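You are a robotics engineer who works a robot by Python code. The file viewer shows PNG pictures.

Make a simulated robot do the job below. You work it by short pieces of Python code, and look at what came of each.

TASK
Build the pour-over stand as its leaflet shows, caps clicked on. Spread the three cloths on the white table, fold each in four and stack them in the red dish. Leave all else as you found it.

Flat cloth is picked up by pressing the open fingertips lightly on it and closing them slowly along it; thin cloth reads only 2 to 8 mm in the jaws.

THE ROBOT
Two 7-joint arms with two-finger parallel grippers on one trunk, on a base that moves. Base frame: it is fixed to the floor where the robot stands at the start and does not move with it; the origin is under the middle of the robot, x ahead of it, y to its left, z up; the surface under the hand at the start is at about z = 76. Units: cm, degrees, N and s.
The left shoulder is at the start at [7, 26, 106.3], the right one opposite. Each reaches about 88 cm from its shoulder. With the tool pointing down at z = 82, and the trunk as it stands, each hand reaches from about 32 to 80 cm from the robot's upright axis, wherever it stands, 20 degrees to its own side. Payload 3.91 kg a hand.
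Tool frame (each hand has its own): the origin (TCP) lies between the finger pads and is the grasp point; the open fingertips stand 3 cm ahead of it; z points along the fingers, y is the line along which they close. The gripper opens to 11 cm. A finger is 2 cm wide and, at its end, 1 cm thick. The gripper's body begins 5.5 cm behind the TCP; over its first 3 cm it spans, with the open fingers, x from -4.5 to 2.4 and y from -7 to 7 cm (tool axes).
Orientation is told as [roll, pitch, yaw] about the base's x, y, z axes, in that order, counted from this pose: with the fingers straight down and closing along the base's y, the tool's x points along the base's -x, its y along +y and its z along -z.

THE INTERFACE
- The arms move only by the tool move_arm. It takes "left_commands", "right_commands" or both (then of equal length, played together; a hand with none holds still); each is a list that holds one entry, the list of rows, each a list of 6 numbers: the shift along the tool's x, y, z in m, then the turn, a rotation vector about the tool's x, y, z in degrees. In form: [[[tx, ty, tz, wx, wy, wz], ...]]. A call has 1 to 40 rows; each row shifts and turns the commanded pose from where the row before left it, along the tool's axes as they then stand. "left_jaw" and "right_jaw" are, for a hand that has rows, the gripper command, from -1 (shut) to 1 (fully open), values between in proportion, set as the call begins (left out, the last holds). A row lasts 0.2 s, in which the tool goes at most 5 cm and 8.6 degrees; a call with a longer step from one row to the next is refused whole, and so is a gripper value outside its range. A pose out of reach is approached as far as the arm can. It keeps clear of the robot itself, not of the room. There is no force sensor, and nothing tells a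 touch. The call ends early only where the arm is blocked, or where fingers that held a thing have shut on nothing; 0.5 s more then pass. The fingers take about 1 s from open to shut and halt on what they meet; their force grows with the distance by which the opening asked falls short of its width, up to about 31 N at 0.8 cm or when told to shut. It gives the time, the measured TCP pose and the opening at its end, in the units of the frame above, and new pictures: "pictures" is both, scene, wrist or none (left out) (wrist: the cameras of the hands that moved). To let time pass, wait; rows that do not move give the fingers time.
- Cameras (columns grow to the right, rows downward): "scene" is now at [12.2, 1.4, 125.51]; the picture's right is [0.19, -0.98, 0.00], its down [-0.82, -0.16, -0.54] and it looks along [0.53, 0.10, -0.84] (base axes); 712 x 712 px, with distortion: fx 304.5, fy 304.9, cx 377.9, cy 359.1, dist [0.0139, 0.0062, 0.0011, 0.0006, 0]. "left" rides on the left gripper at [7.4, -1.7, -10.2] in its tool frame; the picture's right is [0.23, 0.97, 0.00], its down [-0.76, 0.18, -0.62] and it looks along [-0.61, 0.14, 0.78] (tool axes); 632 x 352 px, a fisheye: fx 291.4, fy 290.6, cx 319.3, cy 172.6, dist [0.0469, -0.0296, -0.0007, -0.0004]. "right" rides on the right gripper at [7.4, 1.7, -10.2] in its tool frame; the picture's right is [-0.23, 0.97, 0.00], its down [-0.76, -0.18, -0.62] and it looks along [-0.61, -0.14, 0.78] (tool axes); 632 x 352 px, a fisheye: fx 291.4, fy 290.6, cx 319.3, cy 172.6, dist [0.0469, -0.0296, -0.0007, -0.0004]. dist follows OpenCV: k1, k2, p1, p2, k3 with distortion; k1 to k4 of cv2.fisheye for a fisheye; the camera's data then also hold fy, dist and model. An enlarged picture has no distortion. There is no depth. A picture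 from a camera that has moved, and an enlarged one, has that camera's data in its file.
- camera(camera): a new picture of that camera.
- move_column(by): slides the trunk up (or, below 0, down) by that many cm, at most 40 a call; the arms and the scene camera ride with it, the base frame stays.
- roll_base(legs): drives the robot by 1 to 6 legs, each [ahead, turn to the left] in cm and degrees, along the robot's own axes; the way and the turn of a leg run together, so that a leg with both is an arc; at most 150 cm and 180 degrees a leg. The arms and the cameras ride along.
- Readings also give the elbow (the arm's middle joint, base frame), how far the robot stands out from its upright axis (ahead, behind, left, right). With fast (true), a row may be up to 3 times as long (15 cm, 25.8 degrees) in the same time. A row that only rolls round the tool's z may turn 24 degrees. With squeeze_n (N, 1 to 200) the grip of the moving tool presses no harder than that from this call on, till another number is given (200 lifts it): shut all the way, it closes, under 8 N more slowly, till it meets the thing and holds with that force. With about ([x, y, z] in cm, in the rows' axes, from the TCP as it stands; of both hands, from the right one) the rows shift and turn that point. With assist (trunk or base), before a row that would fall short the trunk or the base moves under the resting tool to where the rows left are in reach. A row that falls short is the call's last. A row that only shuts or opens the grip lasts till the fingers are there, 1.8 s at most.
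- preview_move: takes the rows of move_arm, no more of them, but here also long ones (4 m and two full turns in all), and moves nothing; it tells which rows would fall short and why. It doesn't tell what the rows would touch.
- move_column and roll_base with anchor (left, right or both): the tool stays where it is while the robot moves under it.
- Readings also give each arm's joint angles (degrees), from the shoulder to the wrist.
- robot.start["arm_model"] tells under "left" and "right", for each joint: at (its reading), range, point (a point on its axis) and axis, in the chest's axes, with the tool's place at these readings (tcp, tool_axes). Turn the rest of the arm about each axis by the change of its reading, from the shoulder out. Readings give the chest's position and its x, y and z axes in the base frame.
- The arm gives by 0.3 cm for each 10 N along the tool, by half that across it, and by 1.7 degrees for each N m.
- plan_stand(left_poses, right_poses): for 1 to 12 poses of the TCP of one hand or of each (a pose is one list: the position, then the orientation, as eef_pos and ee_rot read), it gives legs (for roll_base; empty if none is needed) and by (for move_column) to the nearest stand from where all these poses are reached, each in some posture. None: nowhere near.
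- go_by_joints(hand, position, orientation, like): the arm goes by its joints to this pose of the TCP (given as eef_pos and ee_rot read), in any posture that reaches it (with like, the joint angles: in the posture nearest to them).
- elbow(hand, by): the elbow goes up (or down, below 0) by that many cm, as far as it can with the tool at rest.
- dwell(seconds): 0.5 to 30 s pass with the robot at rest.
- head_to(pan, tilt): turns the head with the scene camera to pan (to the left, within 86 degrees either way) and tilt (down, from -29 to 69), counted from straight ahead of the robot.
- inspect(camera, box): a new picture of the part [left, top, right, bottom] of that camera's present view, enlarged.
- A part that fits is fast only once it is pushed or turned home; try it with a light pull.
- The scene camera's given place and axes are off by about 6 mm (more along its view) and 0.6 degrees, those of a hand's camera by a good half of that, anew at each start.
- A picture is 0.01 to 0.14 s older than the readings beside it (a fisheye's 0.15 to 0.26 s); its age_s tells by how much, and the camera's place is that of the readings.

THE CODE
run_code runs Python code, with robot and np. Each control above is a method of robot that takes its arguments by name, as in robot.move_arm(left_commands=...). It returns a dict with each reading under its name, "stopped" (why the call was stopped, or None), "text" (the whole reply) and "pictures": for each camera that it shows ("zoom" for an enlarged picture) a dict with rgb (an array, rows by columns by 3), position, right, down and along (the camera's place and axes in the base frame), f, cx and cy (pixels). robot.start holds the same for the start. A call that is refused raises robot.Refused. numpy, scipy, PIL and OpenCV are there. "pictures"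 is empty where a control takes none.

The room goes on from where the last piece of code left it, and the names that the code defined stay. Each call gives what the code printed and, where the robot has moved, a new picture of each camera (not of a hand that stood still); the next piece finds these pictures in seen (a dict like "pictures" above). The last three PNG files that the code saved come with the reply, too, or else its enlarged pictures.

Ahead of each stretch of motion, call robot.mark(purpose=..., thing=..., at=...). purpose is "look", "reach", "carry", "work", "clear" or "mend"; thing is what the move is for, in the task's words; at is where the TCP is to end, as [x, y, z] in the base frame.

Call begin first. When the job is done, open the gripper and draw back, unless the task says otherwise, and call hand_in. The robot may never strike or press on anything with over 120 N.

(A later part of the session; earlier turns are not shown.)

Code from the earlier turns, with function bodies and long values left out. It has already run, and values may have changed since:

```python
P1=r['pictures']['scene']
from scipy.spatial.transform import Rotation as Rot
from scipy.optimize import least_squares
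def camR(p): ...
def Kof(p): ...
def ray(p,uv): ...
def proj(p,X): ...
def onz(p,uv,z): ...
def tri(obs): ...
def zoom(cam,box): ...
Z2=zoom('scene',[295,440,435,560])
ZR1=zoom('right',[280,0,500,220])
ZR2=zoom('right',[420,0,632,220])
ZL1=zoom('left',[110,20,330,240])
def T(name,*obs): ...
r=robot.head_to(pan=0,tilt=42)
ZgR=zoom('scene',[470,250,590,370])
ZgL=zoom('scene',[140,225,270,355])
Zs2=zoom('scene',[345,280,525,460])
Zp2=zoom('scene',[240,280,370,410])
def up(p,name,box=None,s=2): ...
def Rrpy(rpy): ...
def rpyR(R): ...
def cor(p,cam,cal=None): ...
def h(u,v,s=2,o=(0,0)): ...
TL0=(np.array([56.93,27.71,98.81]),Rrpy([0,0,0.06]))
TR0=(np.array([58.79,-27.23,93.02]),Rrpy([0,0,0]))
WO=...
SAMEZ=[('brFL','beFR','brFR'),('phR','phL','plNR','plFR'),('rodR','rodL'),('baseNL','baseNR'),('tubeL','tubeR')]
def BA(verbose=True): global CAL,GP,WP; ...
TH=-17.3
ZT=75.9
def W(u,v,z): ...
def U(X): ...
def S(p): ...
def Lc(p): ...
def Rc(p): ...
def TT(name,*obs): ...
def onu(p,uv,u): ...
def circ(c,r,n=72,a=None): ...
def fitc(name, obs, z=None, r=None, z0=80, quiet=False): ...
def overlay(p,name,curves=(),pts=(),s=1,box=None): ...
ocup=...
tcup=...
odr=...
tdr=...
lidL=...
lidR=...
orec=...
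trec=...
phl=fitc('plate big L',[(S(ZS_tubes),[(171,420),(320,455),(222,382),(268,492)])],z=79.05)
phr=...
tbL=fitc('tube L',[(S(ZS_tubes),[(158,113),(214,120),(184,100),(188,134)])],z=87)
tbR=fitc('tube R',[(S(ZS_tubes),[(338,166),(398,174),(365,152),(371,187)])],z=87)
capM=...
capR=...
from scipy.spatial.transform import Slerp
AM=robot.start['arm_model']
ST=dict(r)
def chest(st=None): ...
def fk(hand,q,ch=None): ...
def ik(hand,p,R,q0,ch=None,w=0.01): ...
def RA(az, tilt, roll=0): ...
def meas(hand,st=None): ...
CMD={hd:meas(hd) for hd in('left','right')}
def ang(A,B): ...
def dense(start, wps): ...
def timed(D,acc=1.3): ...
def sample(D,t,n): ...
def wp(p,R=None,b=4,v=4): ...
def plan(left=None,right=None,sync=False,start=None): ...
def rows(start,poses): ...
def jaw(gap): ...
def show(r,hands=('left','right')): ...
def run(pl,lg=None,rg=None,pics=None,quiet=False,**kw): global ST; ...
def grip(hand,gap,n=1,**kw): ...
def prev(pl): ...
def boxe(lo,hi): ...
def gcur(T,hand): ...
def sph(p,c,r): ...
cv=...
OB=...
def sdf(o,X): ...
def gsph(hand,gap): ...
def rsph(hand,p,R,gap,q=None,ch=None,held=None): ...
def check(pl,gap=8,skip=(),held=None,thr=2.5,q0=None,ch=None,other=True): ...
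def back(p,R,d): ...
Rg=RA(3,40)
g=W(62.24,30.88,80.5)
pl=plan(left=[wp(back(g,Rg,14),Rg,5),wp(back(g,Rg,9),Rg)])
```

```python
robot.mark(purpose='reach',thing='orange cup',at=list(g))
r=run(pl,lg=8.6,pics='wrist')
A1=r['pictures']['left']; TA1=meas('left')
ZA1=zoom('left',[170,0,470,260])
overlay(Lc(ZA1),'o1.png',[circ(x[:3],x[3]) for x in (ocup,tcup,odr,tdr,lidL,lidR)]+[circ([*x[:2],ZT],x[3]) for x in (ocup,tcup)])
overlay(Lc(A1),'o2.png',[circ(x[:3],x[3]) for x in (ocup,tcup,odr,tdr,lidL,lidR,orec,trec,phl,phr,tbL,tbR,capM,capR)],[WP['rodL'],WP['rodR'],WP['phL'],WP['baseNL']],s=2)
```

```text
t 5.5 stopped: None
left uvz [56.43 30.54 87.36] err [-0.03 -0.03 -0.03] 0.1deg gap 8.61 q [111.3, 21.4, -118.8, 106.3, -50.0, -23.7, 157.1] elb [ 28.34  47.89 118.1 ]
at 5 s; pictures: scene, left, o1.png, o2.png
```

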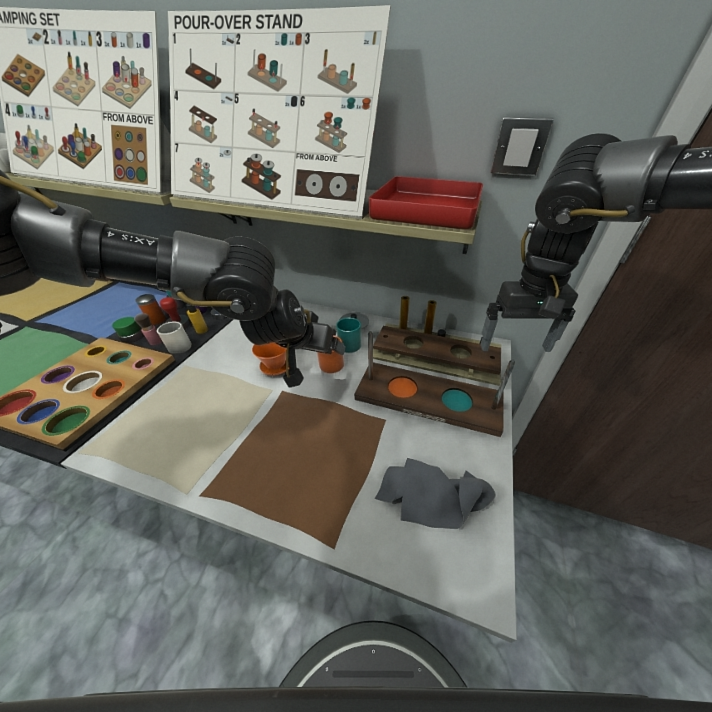

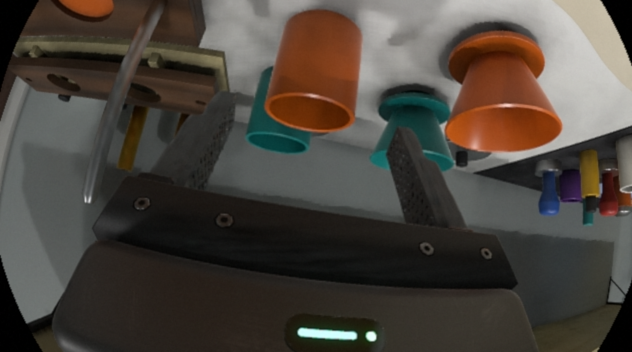

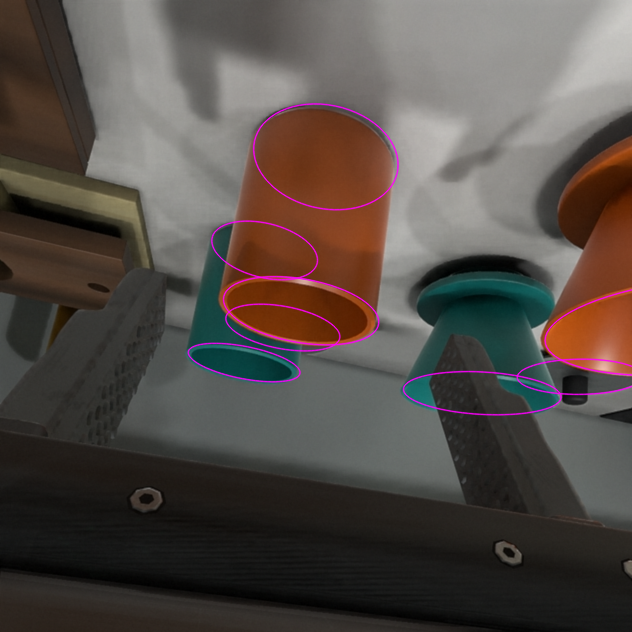

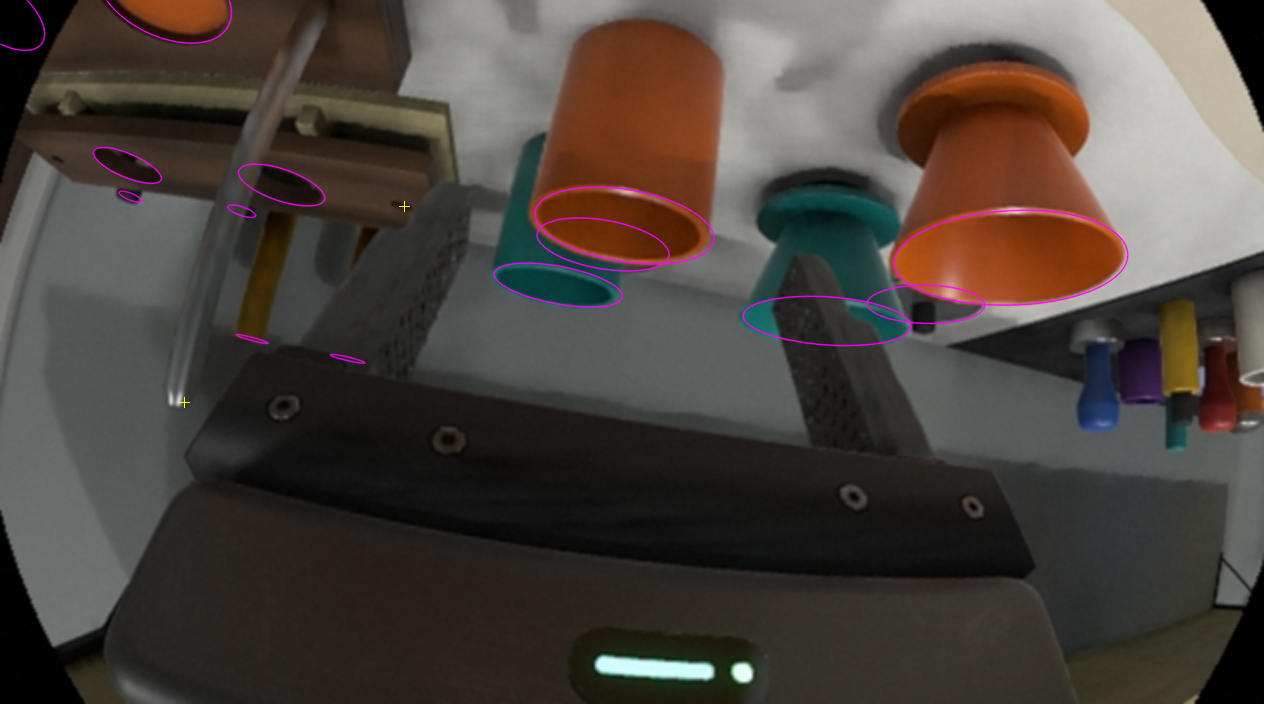

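```python
A1=robot.camera(camera='left')['pictures']['left']
ZA2=zoom('left',[60,90,180,220]); ZA3=zoom('left',[130,0,260,130]); ZA4=zoom('left',[430,0,580,170])
print(proj(Lc(ZA2),WP['rodL']),proj(Lc(ZA2),WP['tubeR']),proj(Lc(ZA3),WP['phL']))
```

```text
[237.61 495.26] [412.54 379.45] [416.28 519.49]
at 5 s; pictures: 047_zoom.png, 048_zoom.png, 049_zoom.png
```

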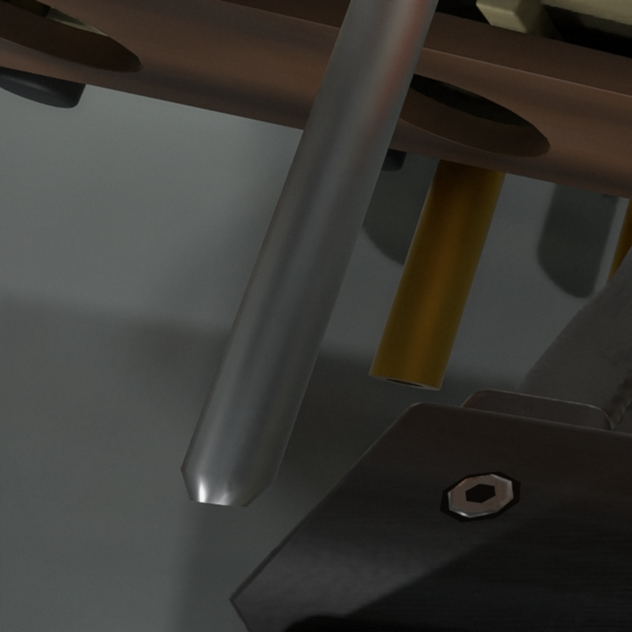

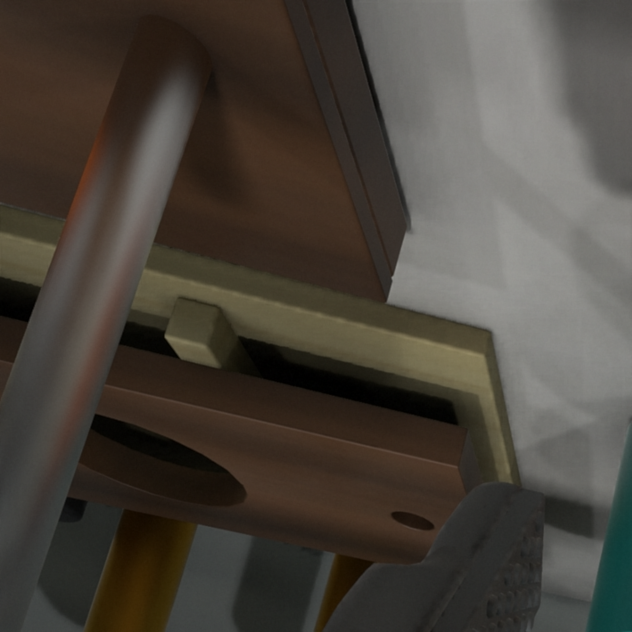

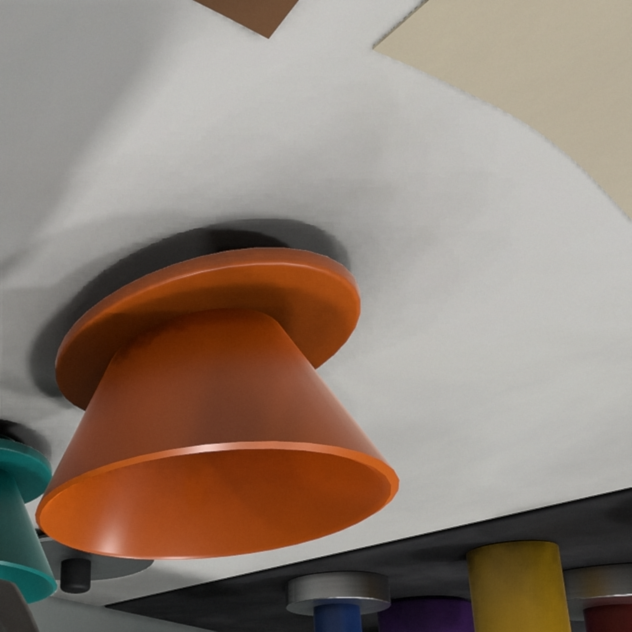

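```python
WO['rodL'].append(('left',ZA2,(218,503))); WO['tubeR'].append(('left',ZA2,(406,381))); WO['phL'].append(('left',ZA3,(412,520)))
WO['brFL'].append(('left',ZA4,(269,38))); WO['beFR'].append(('left',ZA4,(373,47)))
WO['plNL']=[('left',ZA3,(460,466)),('scene',Zs2,(112,258))]; SAMEZ[1]=SAMEZ[1]+('plNL',)
BA()
for n in WP: print(n,U(WP[n]))
ocup=fitc('orange cup',[(S(Zp2),[(415,347),(561,345),(490,302),(488,392)]),(S(Z2),[(389,418),(534,420),(462,365),(461,473)]),(Lc(ZL1),[(139,325),(160,297),(190,291),(149,357)]),(Rc(ZR2),[(510,506),(540,514),(577,452)]),(Lc(ZA1),[(219,297),(378,325),(290,277),(320,344)])])
tcup=fitc('teal cup',[(S(Zp2),[(526,244),(661,243),(594,205),(594,283)]),(S(Z2),[(508,312),(641,314),(574,269),(574,358)]),(Rc(ZR2),[(405,576),(425,585),(487,545),(466,537)]),(Lc(ZA1),[(188,353),(299,373),(240,345),(260,381)])])
orec=fitc('orange recess',[(S(Zs2),[(172,425),(287,420),(233,379),(228,464)]),(Rc(ZR2),[(276,425),(293,443),(369,369),(349,349)])],z=WP['baseNL'][2])
trec=fitc('teal recess',[(S(Zs2),[(384,466),(507,478),(438,426),(452,519)]),(Rc(ZR1),[(259,95),(335,193),(476,40),(420,155)])],z=WP['baseNL'][2])
```

```text
rodL left [-2.23 -1.09]
plNR scene [0.1  4.12]
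plNR scene [0.31 2.52]
rms 0.6842727754783902
scene [ 0.2   0.29 -0.84  0.08 -0.25  0.48] [0.1  0.09 0.05 0.07 0.08 0.03]
left [ 0.27  0.36 -0.45  0.1   0.27 -0.29] [0.02 0.05 0.04 0.12 0.08 0.07]
right [ 0.21 -0.17  0.53  0.12 -0.17 -0.5 ] [0.02 0.05 0.04 0.12 0.09 0.06]
[ 2.51  4.56  2.3  -6.36  0.92  2.95]
brFL [59.95 21.32 75.93] [0.06 0.04 0.08]
beFR [60.15 23.4  75.82] [0.07 0.05 0.08]
brFR [51.95 -2.38 75.92] [0.06 0.05 0.08]
rodR [ 53.71 -24.7   91.36] [0.04 0.02 0.07]
rodL [61.66  1.04 91.41] [0.05 0.05 0.04]
phR [ 68.38 -28.34  79.09] [0.09 0.06 0.09]
phL [76.33 -2.58 79.07] [0.08 0.05 0.06]
baseNL [57.17  4.55 77.96] [0.07 0.06 0.09]
baseNR [ 47.85 -24.89  77.99] [0.06 0.04 0.1 ]
tabFR [ 79.01 -37.15  76.02] [0.54 0.28 0.49]
plNR [ 63.15 -28.76  79.14] [0.09 0.05 0.1 ]
plFR [ 72.07 -31.58  79.09] [0.11 0.07 0.1 ]
trayFR [ 75.98 -33.33  76.98] [0.35 0.16 0.34]
tubeL [82.21 -7.52 87.12] [0.15 0.08 0.1 ]
tubeR [ 80.01 -14.28  87.13] [0.11 0.08 0.07]
greyC [ 40.9  -16.62  75.91] [0.06 0.05 0.11]
plNL [72.62  0.7  79.08] [0.14 0.08 0.08]
brFL [50.89 38.18 75.93]
beFR [50.47 40.23 75.82]
brFR [50.3  13.17 75.92]
rodR [58.62 -7.61 91.36]
rodL [58.56 19.32 91.41]
phR [73.72 -6.73 79.09]
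phL [73.64 20.24 79.07]
baseNL [53.23 21.35 77.96]
baseNR [53.09 -9.53 77.99]
tabFR [ 86.48 -11.97  76.02]
plNR [68.84 -8.68 79.14]
plFR [78.2  -8.72 79.09]
trayFR [82.46 -9.23 76.98]
tubeL [80.73 17.27 87.12]
tubeR [80.64 10.16 87.13]
greyC [43.99 -3.7  75.91]
plNL [69.12 22.26 79.08]
orange cup xyz [68.58 10.93 82.89] uv [62.23 30.83] dia 6.17 rms 0.069
teal cup xyz [76.28  6.95 82.79] uv [70.76 29.32] dia 6.22 rms 0.036
orange recess xyz [59.58 -6.13 77.96] uv [58.7  11.87] dia 6.56 rms 0.039
teal recess xyz [ 55.95 -17.59  77.96] uv [58.65 -0.16] dia 6.58 rms 0.048
at 5 s; pictures: none, as the robot has not moved
```

```python
g=W(62.23,30.83,80.5)
run(plan(left=[wp(g,Rg,v=3)]))
r=grip('left',0,squeeze_n=20)
def heldcyl(T,c,rad,z0,z1):
    L=[]
    for z in np.linspace(z0+.5,z1-.5,max(2,int((z1-z0)/1.5))):
        for X in circ([c[0],c[1],z],max(rad-.5,0.01),12): L.append([*(T[1].T@(X-T[0])),.5])
    return np.array(L)
H=heldcyl(CMD['left'],ocup,3.1,ZT,82.9)
Rp=RA(0,40); tgt=W(58.64,11.86,80.5+1.5)
pl=plan(left=[wp(W(62.23,30.83,84.2),Rg,2,2.5),wp(W(53,27,84.6),Rg,4),wp(W(53,12.5,84.6),Rp,4),wp(tgt+[0,0,2.4],Rp,1.2,2.5),wp(tgt+[0,0,1.1],Rp,v=1.5)])
check(pl,6.2,skip=('ocup',),held=H); print(prev(pl))
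```

```text
t 7.1 stopped: None
left uvz [62.23 30.82 80.45] err [ 0.   -0.01 -0.05] 0.2deg gap 8.61 q [100.0, 17.6, -117.8, 89.4, -43.2, -23.7, 144.5] elb [ 31.28  46.2  111.2 ]
t 8.4 stopped: None
left uvz [62.21 30.8  80.49] err [-0.02 -0.03 -0.01] 0.2deg gap 6.09 q [100.0, 17.6, -117.7, 89.5, -43.3, -23.7, 144.5] elb [ 31.28  46.2  111.2 ]
left 11 rows; q end [ 90.  -0. -92.  90. -74. -38. 158.] ikerr 0.36 elb [ 36.07  34.89 106.02] j5 [ 45.89  13.64 105.18]
  arms apart (9.7, 9, 'back', 'finger')
  close: l held-base 0.5@10, l held-table 1.1@0, l back-rodL 2.0@10, l held-rodL 2.2@5, l finger-base 2.4@10, l finger-rodL 2.5@9, l held-tcup 2.5@0
every row is in reach
at 8 s; pictures: scene, left
```

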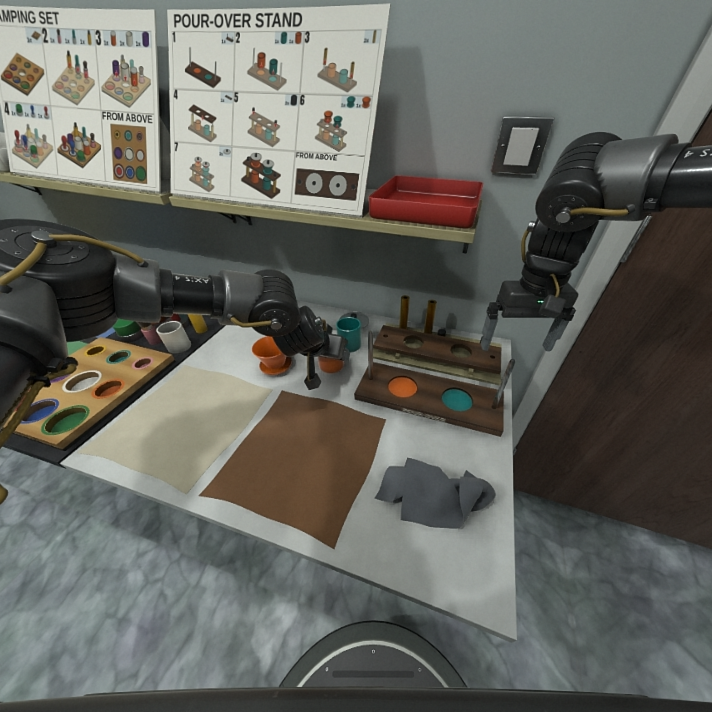

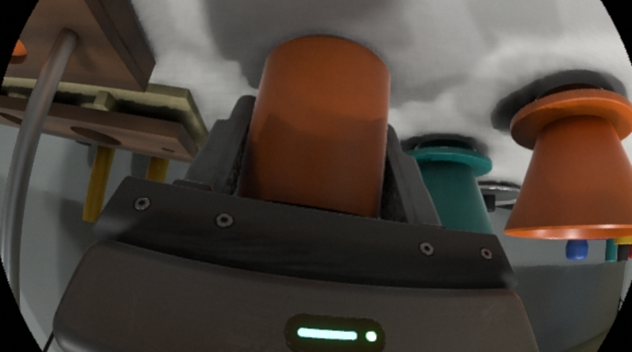

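```python
Rp=RA(-5,40)
pl=plan(left=[wp(W(62.23,30.83,84.2),Rg,2,2.5),wp(W(53,27,84.6),Rg,4),wp(W(53,12.5,84.6),RA(-12,40),4),wp(tgt+[0,0,2.4],Rp,1.2,2.5),wp(tgt+[0,0,1.1],Rp,v=1.5)])
check(pl,6.2,skip=('ocup',),held=H)
robot.mark(purpose='carry',thing='orange cup',at=list(tgt))
r=run(pl)
B1=zoom('left',[210,0,430,200]); B2=zoom('right',[470,0,600,110])
p=meas('left')[0]
cv=[circ(W(58.64,11.86,77.96),3.29),circ(p-[0,0,4.6],3.1),circ(p+[0,0,2.4],3.1)]
overlay(Lc(B1),'o1.png',cv);overlay(Rc(B2),'o2.png',cv)
```

```text
left 11 rows; q end [ 103.   -2. -113.   94.  -54.  -27.  162.] ikerr 0.01 elb [ 35.5   33.94 113.7 ] j5 [ 44.64  14.17 105.08]
  arms apart (10.0, 9, 'back', 'finger')
  close: l held-base 0.5@10, l held-table 1.1@0, l back-rodL 1.7@10, l finger-rodL 2.2@6, l held-rodL 2.3@5, l body-rodL 2.4@10, l finger-base 2.4@10, l held-tcup 2.5@0
t 11.1 stopped: None
left uvz [58.63 11.91 83.08] err [-0.01  0.05 -0.02] 0.2deg gap 6.09 q [102.6, -1.6, -111.9, 93.8, -54.7, -27.0, 161.2] elb [ 35.53  34.21 113.4 ]
at 11 s; pictures: scene, left, o1.png, o2.png
```

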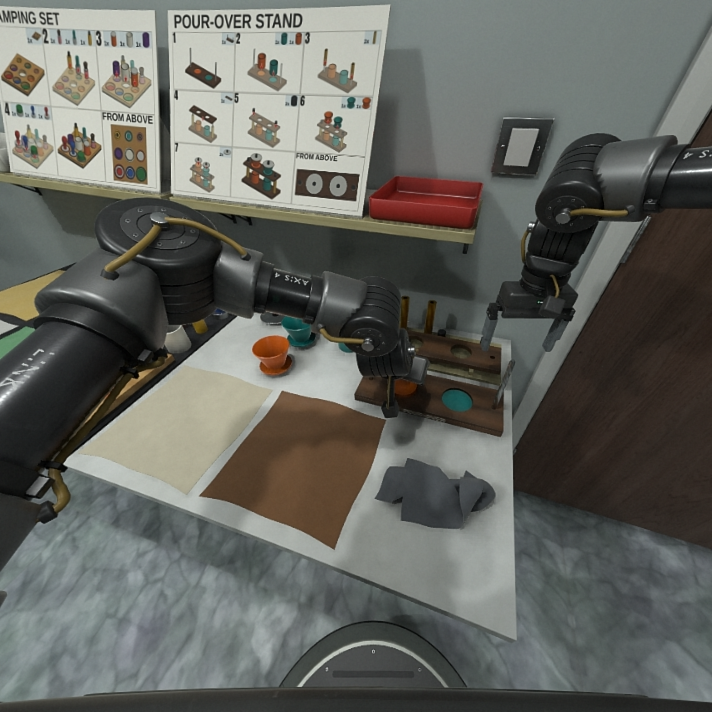

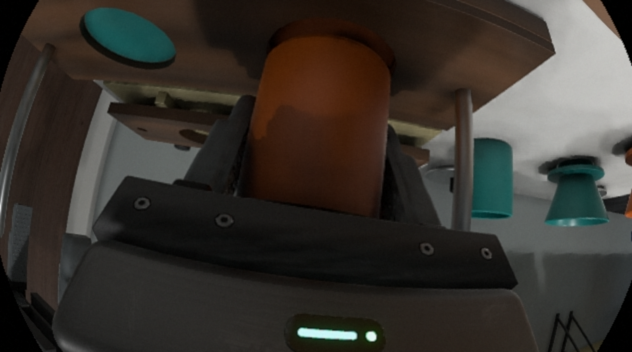

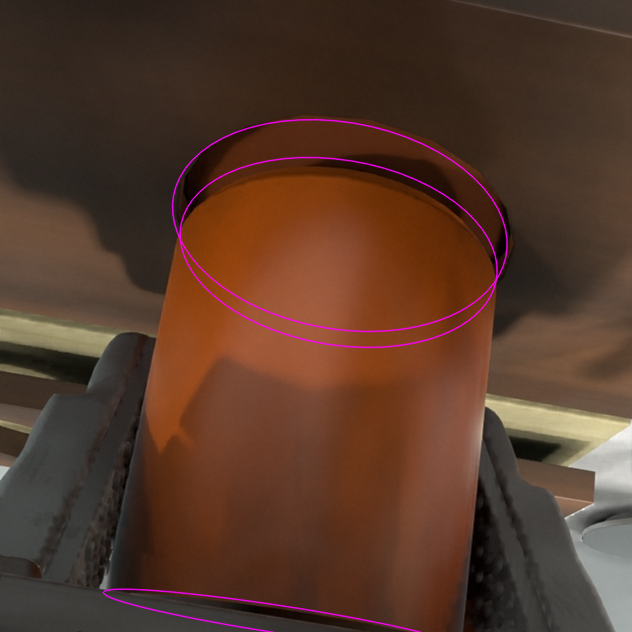

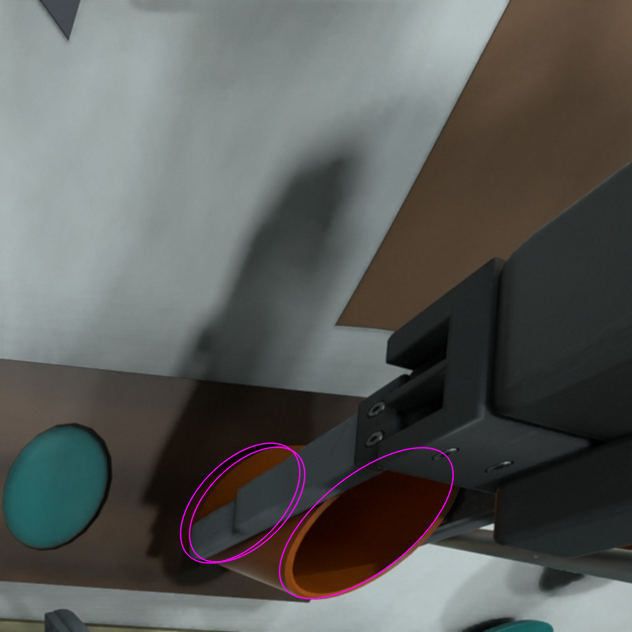

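```python
run(plan(left=[wp(tgt,Rp,v=.8)]))
OB['ocup']=('cyl',(58.64,11.86),3.1,77.4,84.4)
robot.mark(purpose='clear',thing='orange cup',at=list(back(tgt,Rp,10)))
grip('left',8.2)
g=W(70.76,29.33,80.5); Rg=RA(0,40)
pl=plan(left=[wp(back(tgt,Rp,11),Rp,3),wp(W(53,29,88.5),Rg,5),wp(back(g,Rg,9),Rg,4),wp(g,Rg,v=3)])
check(pl,8.2); print(prev(pl))
```

```text
t 11.9 stopped: None
left uvz [58.6  11.9  82.09] err [-0.04  0.04  0.09] 0.1deg gap 6.09 q [101.4, -1.7, -112.4, 93.4, -54.1, -27.9, 160.5] elb [ 35.66  34.15 112.6 ]
t 12.7 stopped: None
left uvz [58.62 11.89 81.97] err [-0.02  0.03 -0.03] 0.1deg gap 8.19 q [101.3, -1.8, -112.4, 93.3, -54.0, -28.0, 160.4] elb [ 35.66  34.15 112.5 ]
left 15 rows; q end [ 87.  10. -95.  61. -49. -21. 116.] ikerr 0.28 elb [ 33.8   41.79 103.95] j5 [ 54.82  31.78 101.4 ]
  arms apart (10.5, 0, 'back', 'finger')
  close: l finger-tcup 1.0@14, l finger-ocup 1.0@1, l finger-rodL 1.4@0, l body-tcup 1.7@14, l finger-tray 1.8@14, l finger-table 1.9@14, l finger-plate 1.9@13, l back-rodL 2.0@0, l finger-base 2.1@0
every row is in reach
at 13 s; pictures: scene, left
```

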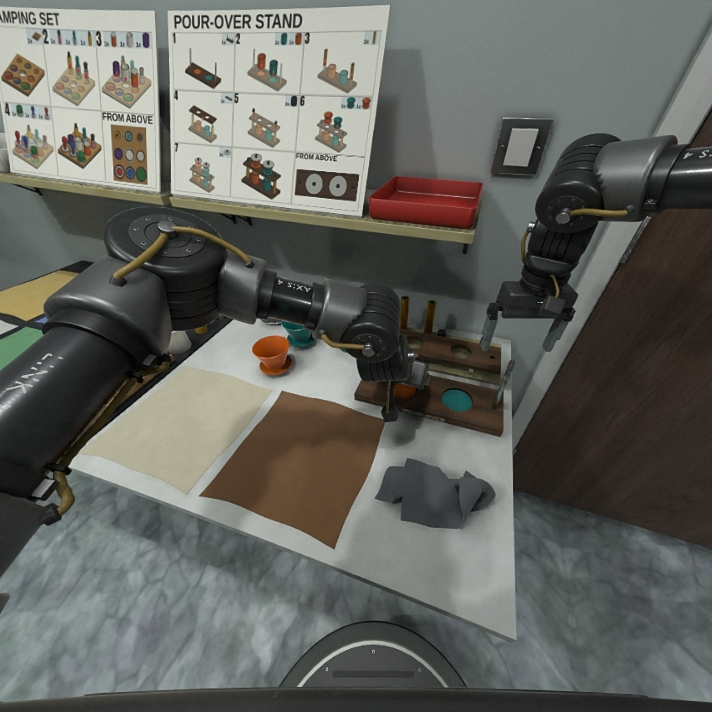

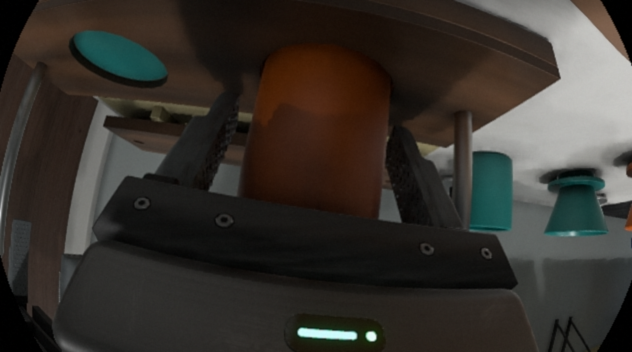

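```python
def ik(hand,p,R,q0,ch=None,w=0.01):
    rg=np.array(AM[hand]['range'],float); q=np.clip(np.array(q0,float),rg[:,0]+1,rg[:,1]-1)
    def err(q):
        a,B,_=fk(hand,q,ch); return np.r_[p-a,Rot.from_matrix(R@B.T).as_rotvec()*30]
    for it in range(40):
        e=err(q)
        if np.linalg.norm(e)<0.01: break
        J=np.array([(e-err(q+np.eye(7)[i]*.05))/.05 for i in range(7)]).T
        free=np.ones(7)
        for k in range(3):
            Jf=J*free; dq=Jf.T@np.linalg.solve(Jf@Jf.T+1e-4*np.eye(6),e); dq*=min(1,4/np.abs(dq).max())
            bad=(q+dq<rg[:,0]+1)|(q+dq>rg[:,1]-1)
            if not bad.any(): break
            free[bad]=0
        q=np.clip(q+dq,rg[:,0]+1,rg[:,1]-1)
    return q,np.linalg.norm(err(q))
check(pl,8.2)
robot.mark(purpose='reach',thing='teal cup',at=list(g))
run(pl)
grip('left',0)
B1=zoom('left',[210,0,430,200]); B2=zoom('scene',[350,340,470,460])
overlay(Lc(B1),'o1.png',[circ(g-[0,0,4.6],3.1),circ(g+[0,0,2.4],3.1)])
overlay(S(B2),'o2.png',[circ(W(58.64,11.86,77.96),3.29),circ(W(58.64,11.86,84.55),3.1)])
```

```text
left 15 rows; q end [ 87.  10. -95.  61. -49. -21. 116.] ikerr 0.57 elb [ 33.8   41.79 103.91] j5 [ 54.82  31.79 101.39]
  arms apart (10.5, 0, 'back', 'finger')
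  close: l finger-tcup 1.0@14, l finger-ocup 1.0@1, l finger-rodL 1.4@0, l body-tcup 1.7@14, l finger-tray 1.8@14, l finger-table 1.9@14, l finger-plate 1.9@13, l back-rodL 2.0@0, l finger-base 2.1@0
t 16.3 stopped: None
left uvz [70.73 29.39 80.48] err [-0.03  0.06 -0.02] 0.1deg gap 8.19 q [90.5, 9.8, -103.6, 62.0, -45.1, -16.3, 122.4] elb [ 34.    41.49 105.8 ]
t 17.6 stopped: None
left uvz [70.77 29.35 80.53] err [0.01 0.02 0.03] 0.2deg gap 6.18 q [90.5, 9.7, -103.5, 61.8, -45.2, -16.3, 122.4] elb [ 34.03  41.39 105.8 ]
at 18 s; pictures: scene, left, o1.png, o2.png
```

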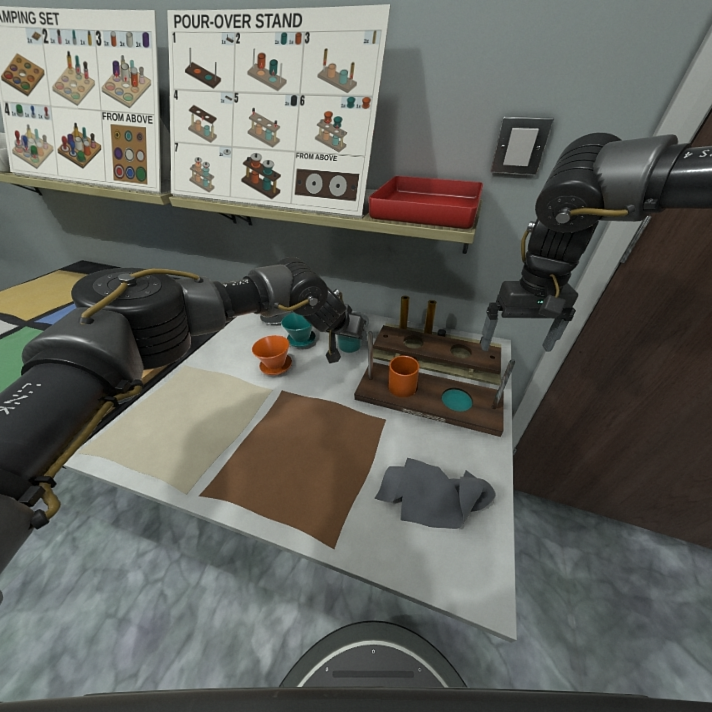

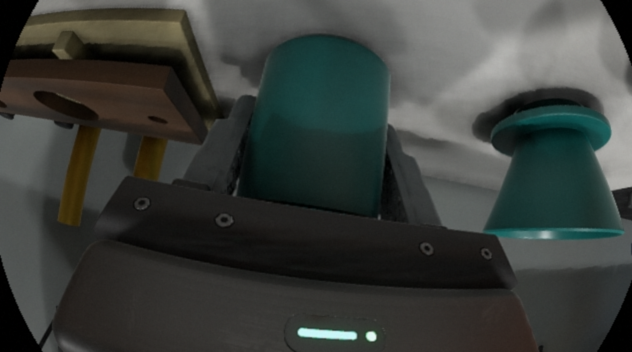

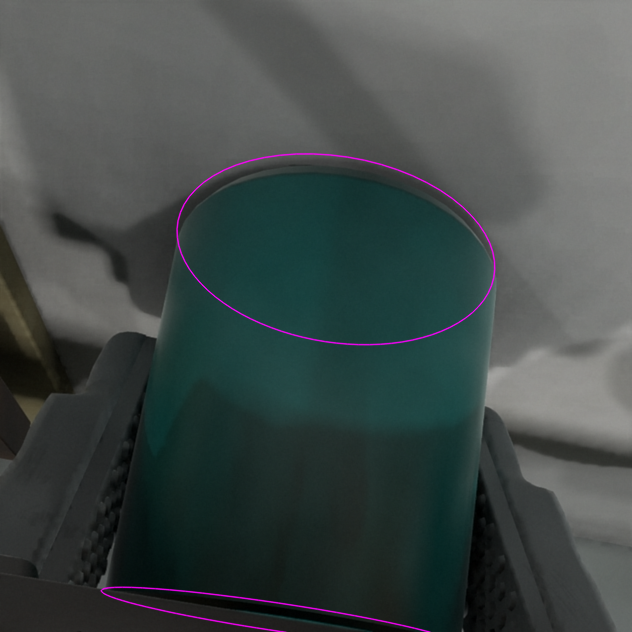

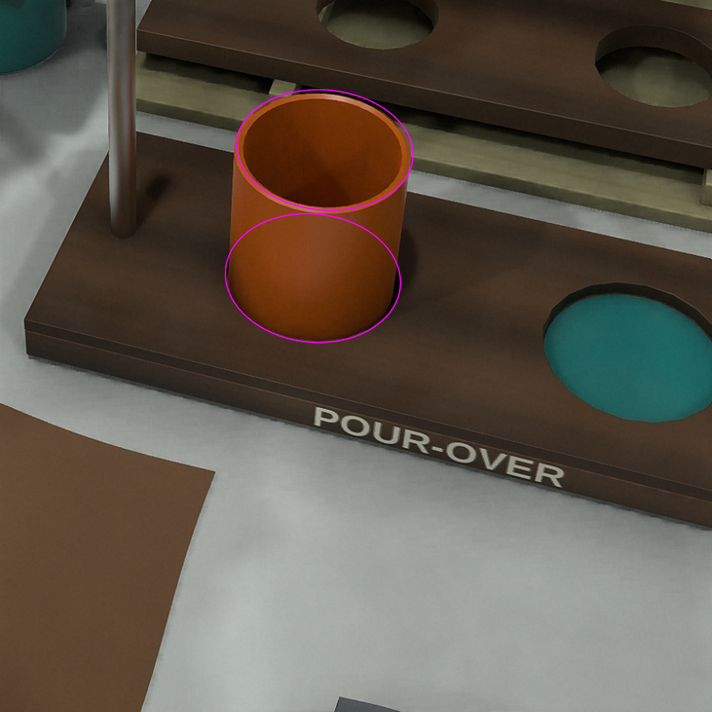

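```python
H=heldcyl(CMD['left'],tcup,3.1,ZT,82.9)
Rp=RA(-17,40); tgt=W(58.6,-0.12,82.0)
pl=plan(left=[wp(W(70.3,29.4,83.5),Rg,2,2.5),wp(W(51.5,28,84.6),RA(-10,38),6),wp(W(50.3,3,84.6),RA(-24,38),5),wp(tgt+[0,0,2.4],Rp,1.2,2.5),wp(tgt+[0,0,1.1],Rp,v=1.5)])
check(pl,6.2,skip=('tcup',),held=H); print(prev(pl))
```

```text
left 17 rows; q end [  95.  -12. -101.   82.  -58.  -28.  146.] ikerr 0.01 elb [ 36.83  27.42 108.81] j5 [ 45.49   6.03 104.83]
  arms apart (4.0, 16, 'back', 'finger')
  close: l held-base 0.5@16, l held-table 1.1@0, l finger-ocup 1.4@10, l held-ocup 1.8@9, l held-grey 2.4@10, l finger-base 2.4@16
every row is in reach
at 18 s; pictures: scene
```

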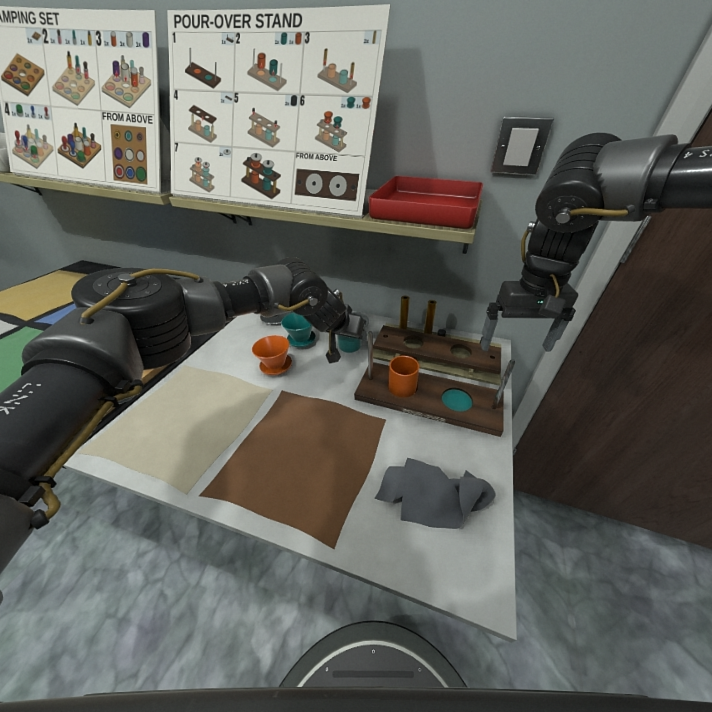

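```python
pl=plan(left=[wp(W(70.3,29.4,83.5),Rg,2,2.5),wp(W(51,28,84.8),RA(-10,38),6),wp(W(49.7,2.5,84.8),RA(-24,38),5),wp(tgt+[0,0,2.4],Rp,1.2,2.5),wp(tgt+[0,0,1.1],Rp,v=1.5)])
robot.mark(purpose='carry',thing='teal cup',at=list(tgt))
run(pl)
B1=zoom('left',[210,0,430,200]); B2=zoom('right',[360,0,500,110])
p=meas('left')[0]
cv=[circ(W(58.6,-0.12,77.96),3.29),circ(p-[0,0,4.6],3.1),circ(p+[0,0,2.4],3.1)]
overlay(Lc(B1),'o1.png',cv);overlay(Rc(B2),'o2.png',cv)
```

```text
t 21.4 stopped: None
left uvz [58.56 -0.09 83.09] err [-0.04  0.03 -0.01] 0.2deg gap 6.18 q [95.4, -11.8, -101.3, 82.5, -57.1, -27.7, 146.1] elb [ 36.79  27.48 109.1 ]
at 21 s; pictures: scene, left, o1.png, o2.png
```

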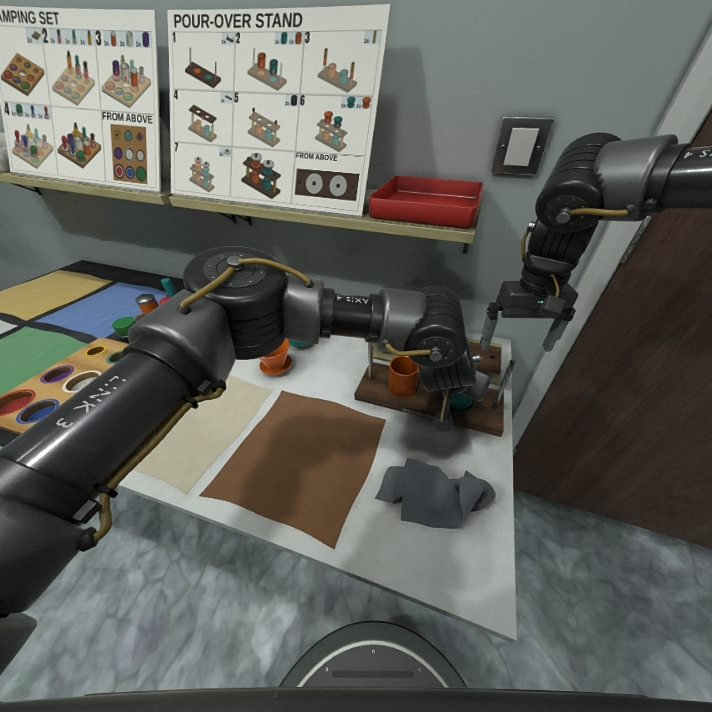

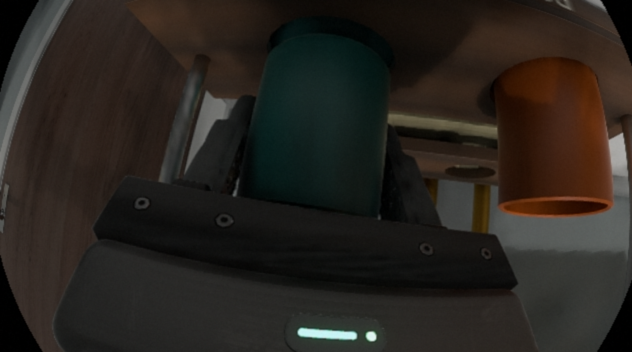

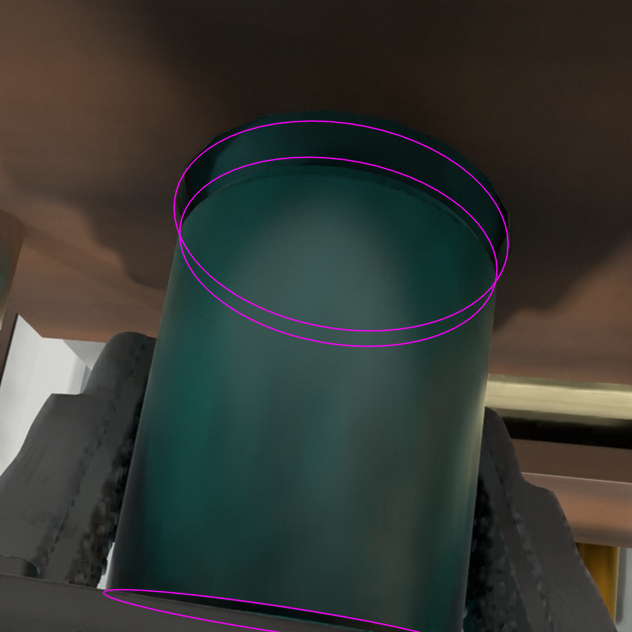

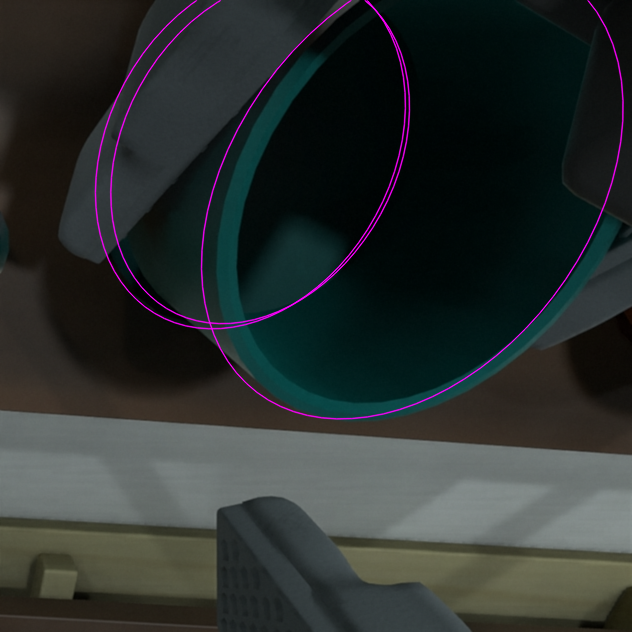

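```python
tgt=W(58.47,-0.08,82.0)
run(plan(left=[wp(tgt+[0,0,.75],Rp,.2,.8),wp(tgt,Rp,v=.8)]))
OB['tcup']=('cyl',(58.55,-0.1),3.1,77.4,84.4)
```

```text
t 22.1 stopped: None
left uvz [58.45 -0.08 82.22] err [-0.02 -0.    0.22] 0.3deg gap 6.18 q [94.3, -11.7, -101.8, 82.5, -56.3, -28.5, 145.6] elb [ 36.89  27.51 108.4 ]
at 22 s; pictures: scene, left
```

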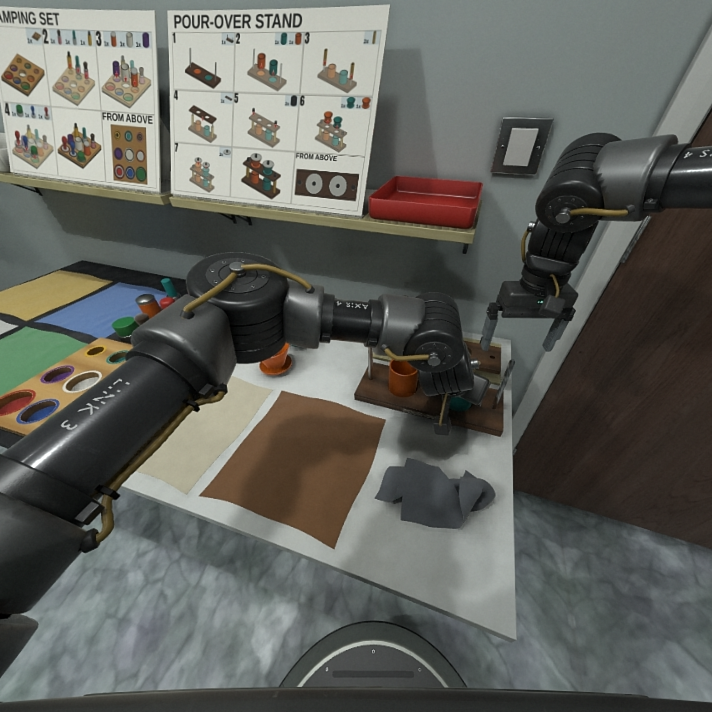

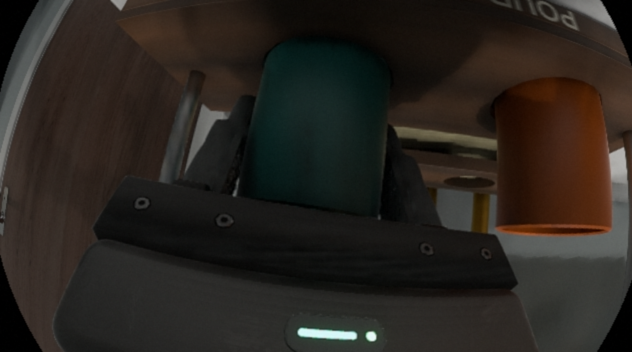

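```python
robot.mark(purpose='clear',thing='teal cup',at=list(back(tgt,Rp,11)))
grip('left',8.2)
c0,Rc0=chest()
def trial(hd,dz,seq,gap,q0=None,skip=(),thr=3.0,start=None):
    ch=(c0+[0,0,dz],Rc0); st=dict(CMD)
    if start is not None: st[hd]=start
    return check(plan(**{hd:seq},start=st),gap,skip=skip,ch=ch,q0=q0,other=False,thr=thr)[hd]
for dz in(-10,-15):
  for t in(45,52):
    print('== dz',dz,'tilt',t)
    st=(W(58,-8,101+dz+8),RA(25,30))
    q0,_=ik('right',*st,ST['right_joint angles'],(c0+[0,0,dz],Rc0))
    for v,az in((10.16,22),(17.27,27)):
        R_=RA(az,t); g=W(80.7,v,84.5)
        trial('right',dz,[wp(W(70,v-4.5,90),R_),wp(g,R_,0),wp(g+[0,0,4.5],R_)],4,q0=q0,skip=('tubeL','tubeR'),start=st)
```

```text
t 22.7 stopped: None
left uvz [58.5  -0.08 81.98] err [ 0.03  0.   -0.02] 0.3deg gap 8.16 q [94.1, -11.8, -101.9, 82.4, -56.2, -28.6, 145.4] elb [ 36.89  27.51 108.2 ]
== dz -10 tilt 45
right 12 rows; q end [ 114.    9. -121.   60.  -48.   -1.  143.] ikerr 0.01 elb [ 49.06 -15.49 110.03] j5 [ 63.23   3.03 107.98]
  close: r j5-shelf -2.5@10, r j5-dish -1.2@11, r flange-bracket 0.1@11, r wrist-shelf 0.3@11, r wrist-bracket 1.2@11, r forearm-shelf 1.7@10, r back-bracket 1.9@11, r body-bracket 2.3@11, r wrist-dish 2.4@11, r forearm-dish 2.9@11, r finger-wall 2.9@9
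right 14 rows; q end [ 111.   -2. -123.   44.  -45.    8.  138.] ikerr 0.01 elb [ 47.65  -8.53 107.89] j5 [ 63.08   9.07 107.33]
  close: r j5-shelf -2.4@13, r j5-dish -0.8@13, r wrist-shelf 0.3@13, r forearm-shelf 1.2@12, r wrist-dish 2.4@13, r forearm-dish 2.5@13, r cam-ocup 2.6@9, r finger-wall 2.8@11
== dz -10 tilt 52
right 12 rows; q end [ 113.   12. -120.   68.  -44.  -12.  144.] ikerr 0.01 elb [ 49.58 -17.61 109.67] j5 [ 62.32   1.75 106.37]
  close: r j5-shelf -1.1@11, r j5-dish 0.7@11, r flange-bracket 1.4@11, r cam-tcup 1.9@7, r wrist-shelf 2.0@11, r back-bracket 2.3@11, r wrist-bracket 2.5@11, r finger-wall 2.8@9
right 14 rows; q end [ 111.    3. -120.   55.  -41.   -5.  140.] ikerr 0.01 elb [ 48.67 -11.37 108.08] j5 [ 62.39   7.47 105.85]
  close: r j5-shelf -1.2@13, r j5-dish 0.6@13, r cam-ocup 0.9@9, r forearm-shelf 1.9@13, r wrist-shelf 2.0@13, r finger-wall 2.6@11
== dz -15 tilt 45
right 12 rows; q end [ 118.    7. -121.   56.  -50.    5.  141.] ikerr 0.00 elb [ 47.83 -14.76 107.46] j5 [ 62.69   3.32 107.54]
  close: r j5-shelf -2.2@11, r j5-dish -0.6@11, r flange-bracket 0.1@11, r wrist-shelf 0.3@11, r wrist-bracket 1.2@11, r finger-rodR 1.4@0, r back-bracket 1.9@11, r forearm-shelf 2.2@10, r body-bracket 2.3@11, r wrist-dish 2.4@11, r finger-wall 2.9@9
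right 13 rows; q end [ 114.   -4. -124.   38.  -48.   15.  136.] ikerr 0.01 elb [ 46.3   -7.29 104.91] j5 [ 62.5    9.51 106.75]
  close: r j5-shelf -1.9@12, r j5-dish -0.0@12, r wrist-shelf 0.3@12, r finger-rodR 1.2@0, r forearm-shelf 2.1@12, r wrist-dish 2.4@12, r cam-ocup 2.8@8, r finger-wall 2.8@10
== dz -15 tilt 52
right 12 rows; q end [ 117.   11. -119.   65.  -47.   -6.  143.] ikerr 0.01 elb [ 48.42 -17.23 107.26] j5 [ 61.78   1.95 106.  ]
  close: r j5-shelf -0.6@11, r j5-dish 1.3@11, r finger-rodR 1.4@0, r flange-bracket 1.4@11, r wrist-shelf 2.0@11, r cam-tcup 2.0@7, r back-bracket 2.3@11, r wrist-bracket 2.5@11, r finger-wall 2.8@9
right 13 rows; q end [ 114.    2. -120.   51.  -44.    1.  139.] ikerr 0.01 elb [ 47.51 -10.77 105.53] j5 [ 61.86   7.72 105.43]
  close: r j5-shelf -0.6@12, r cam-ocup 1.1@8, r finger-rodR 1.2@0, r j5-dish 1.3@12, r wrist-shelf 2.0@12, r finger-wall 2.6@10, r forearm-shelf 2.7@12
at 23 s; pictures: scene, left
```

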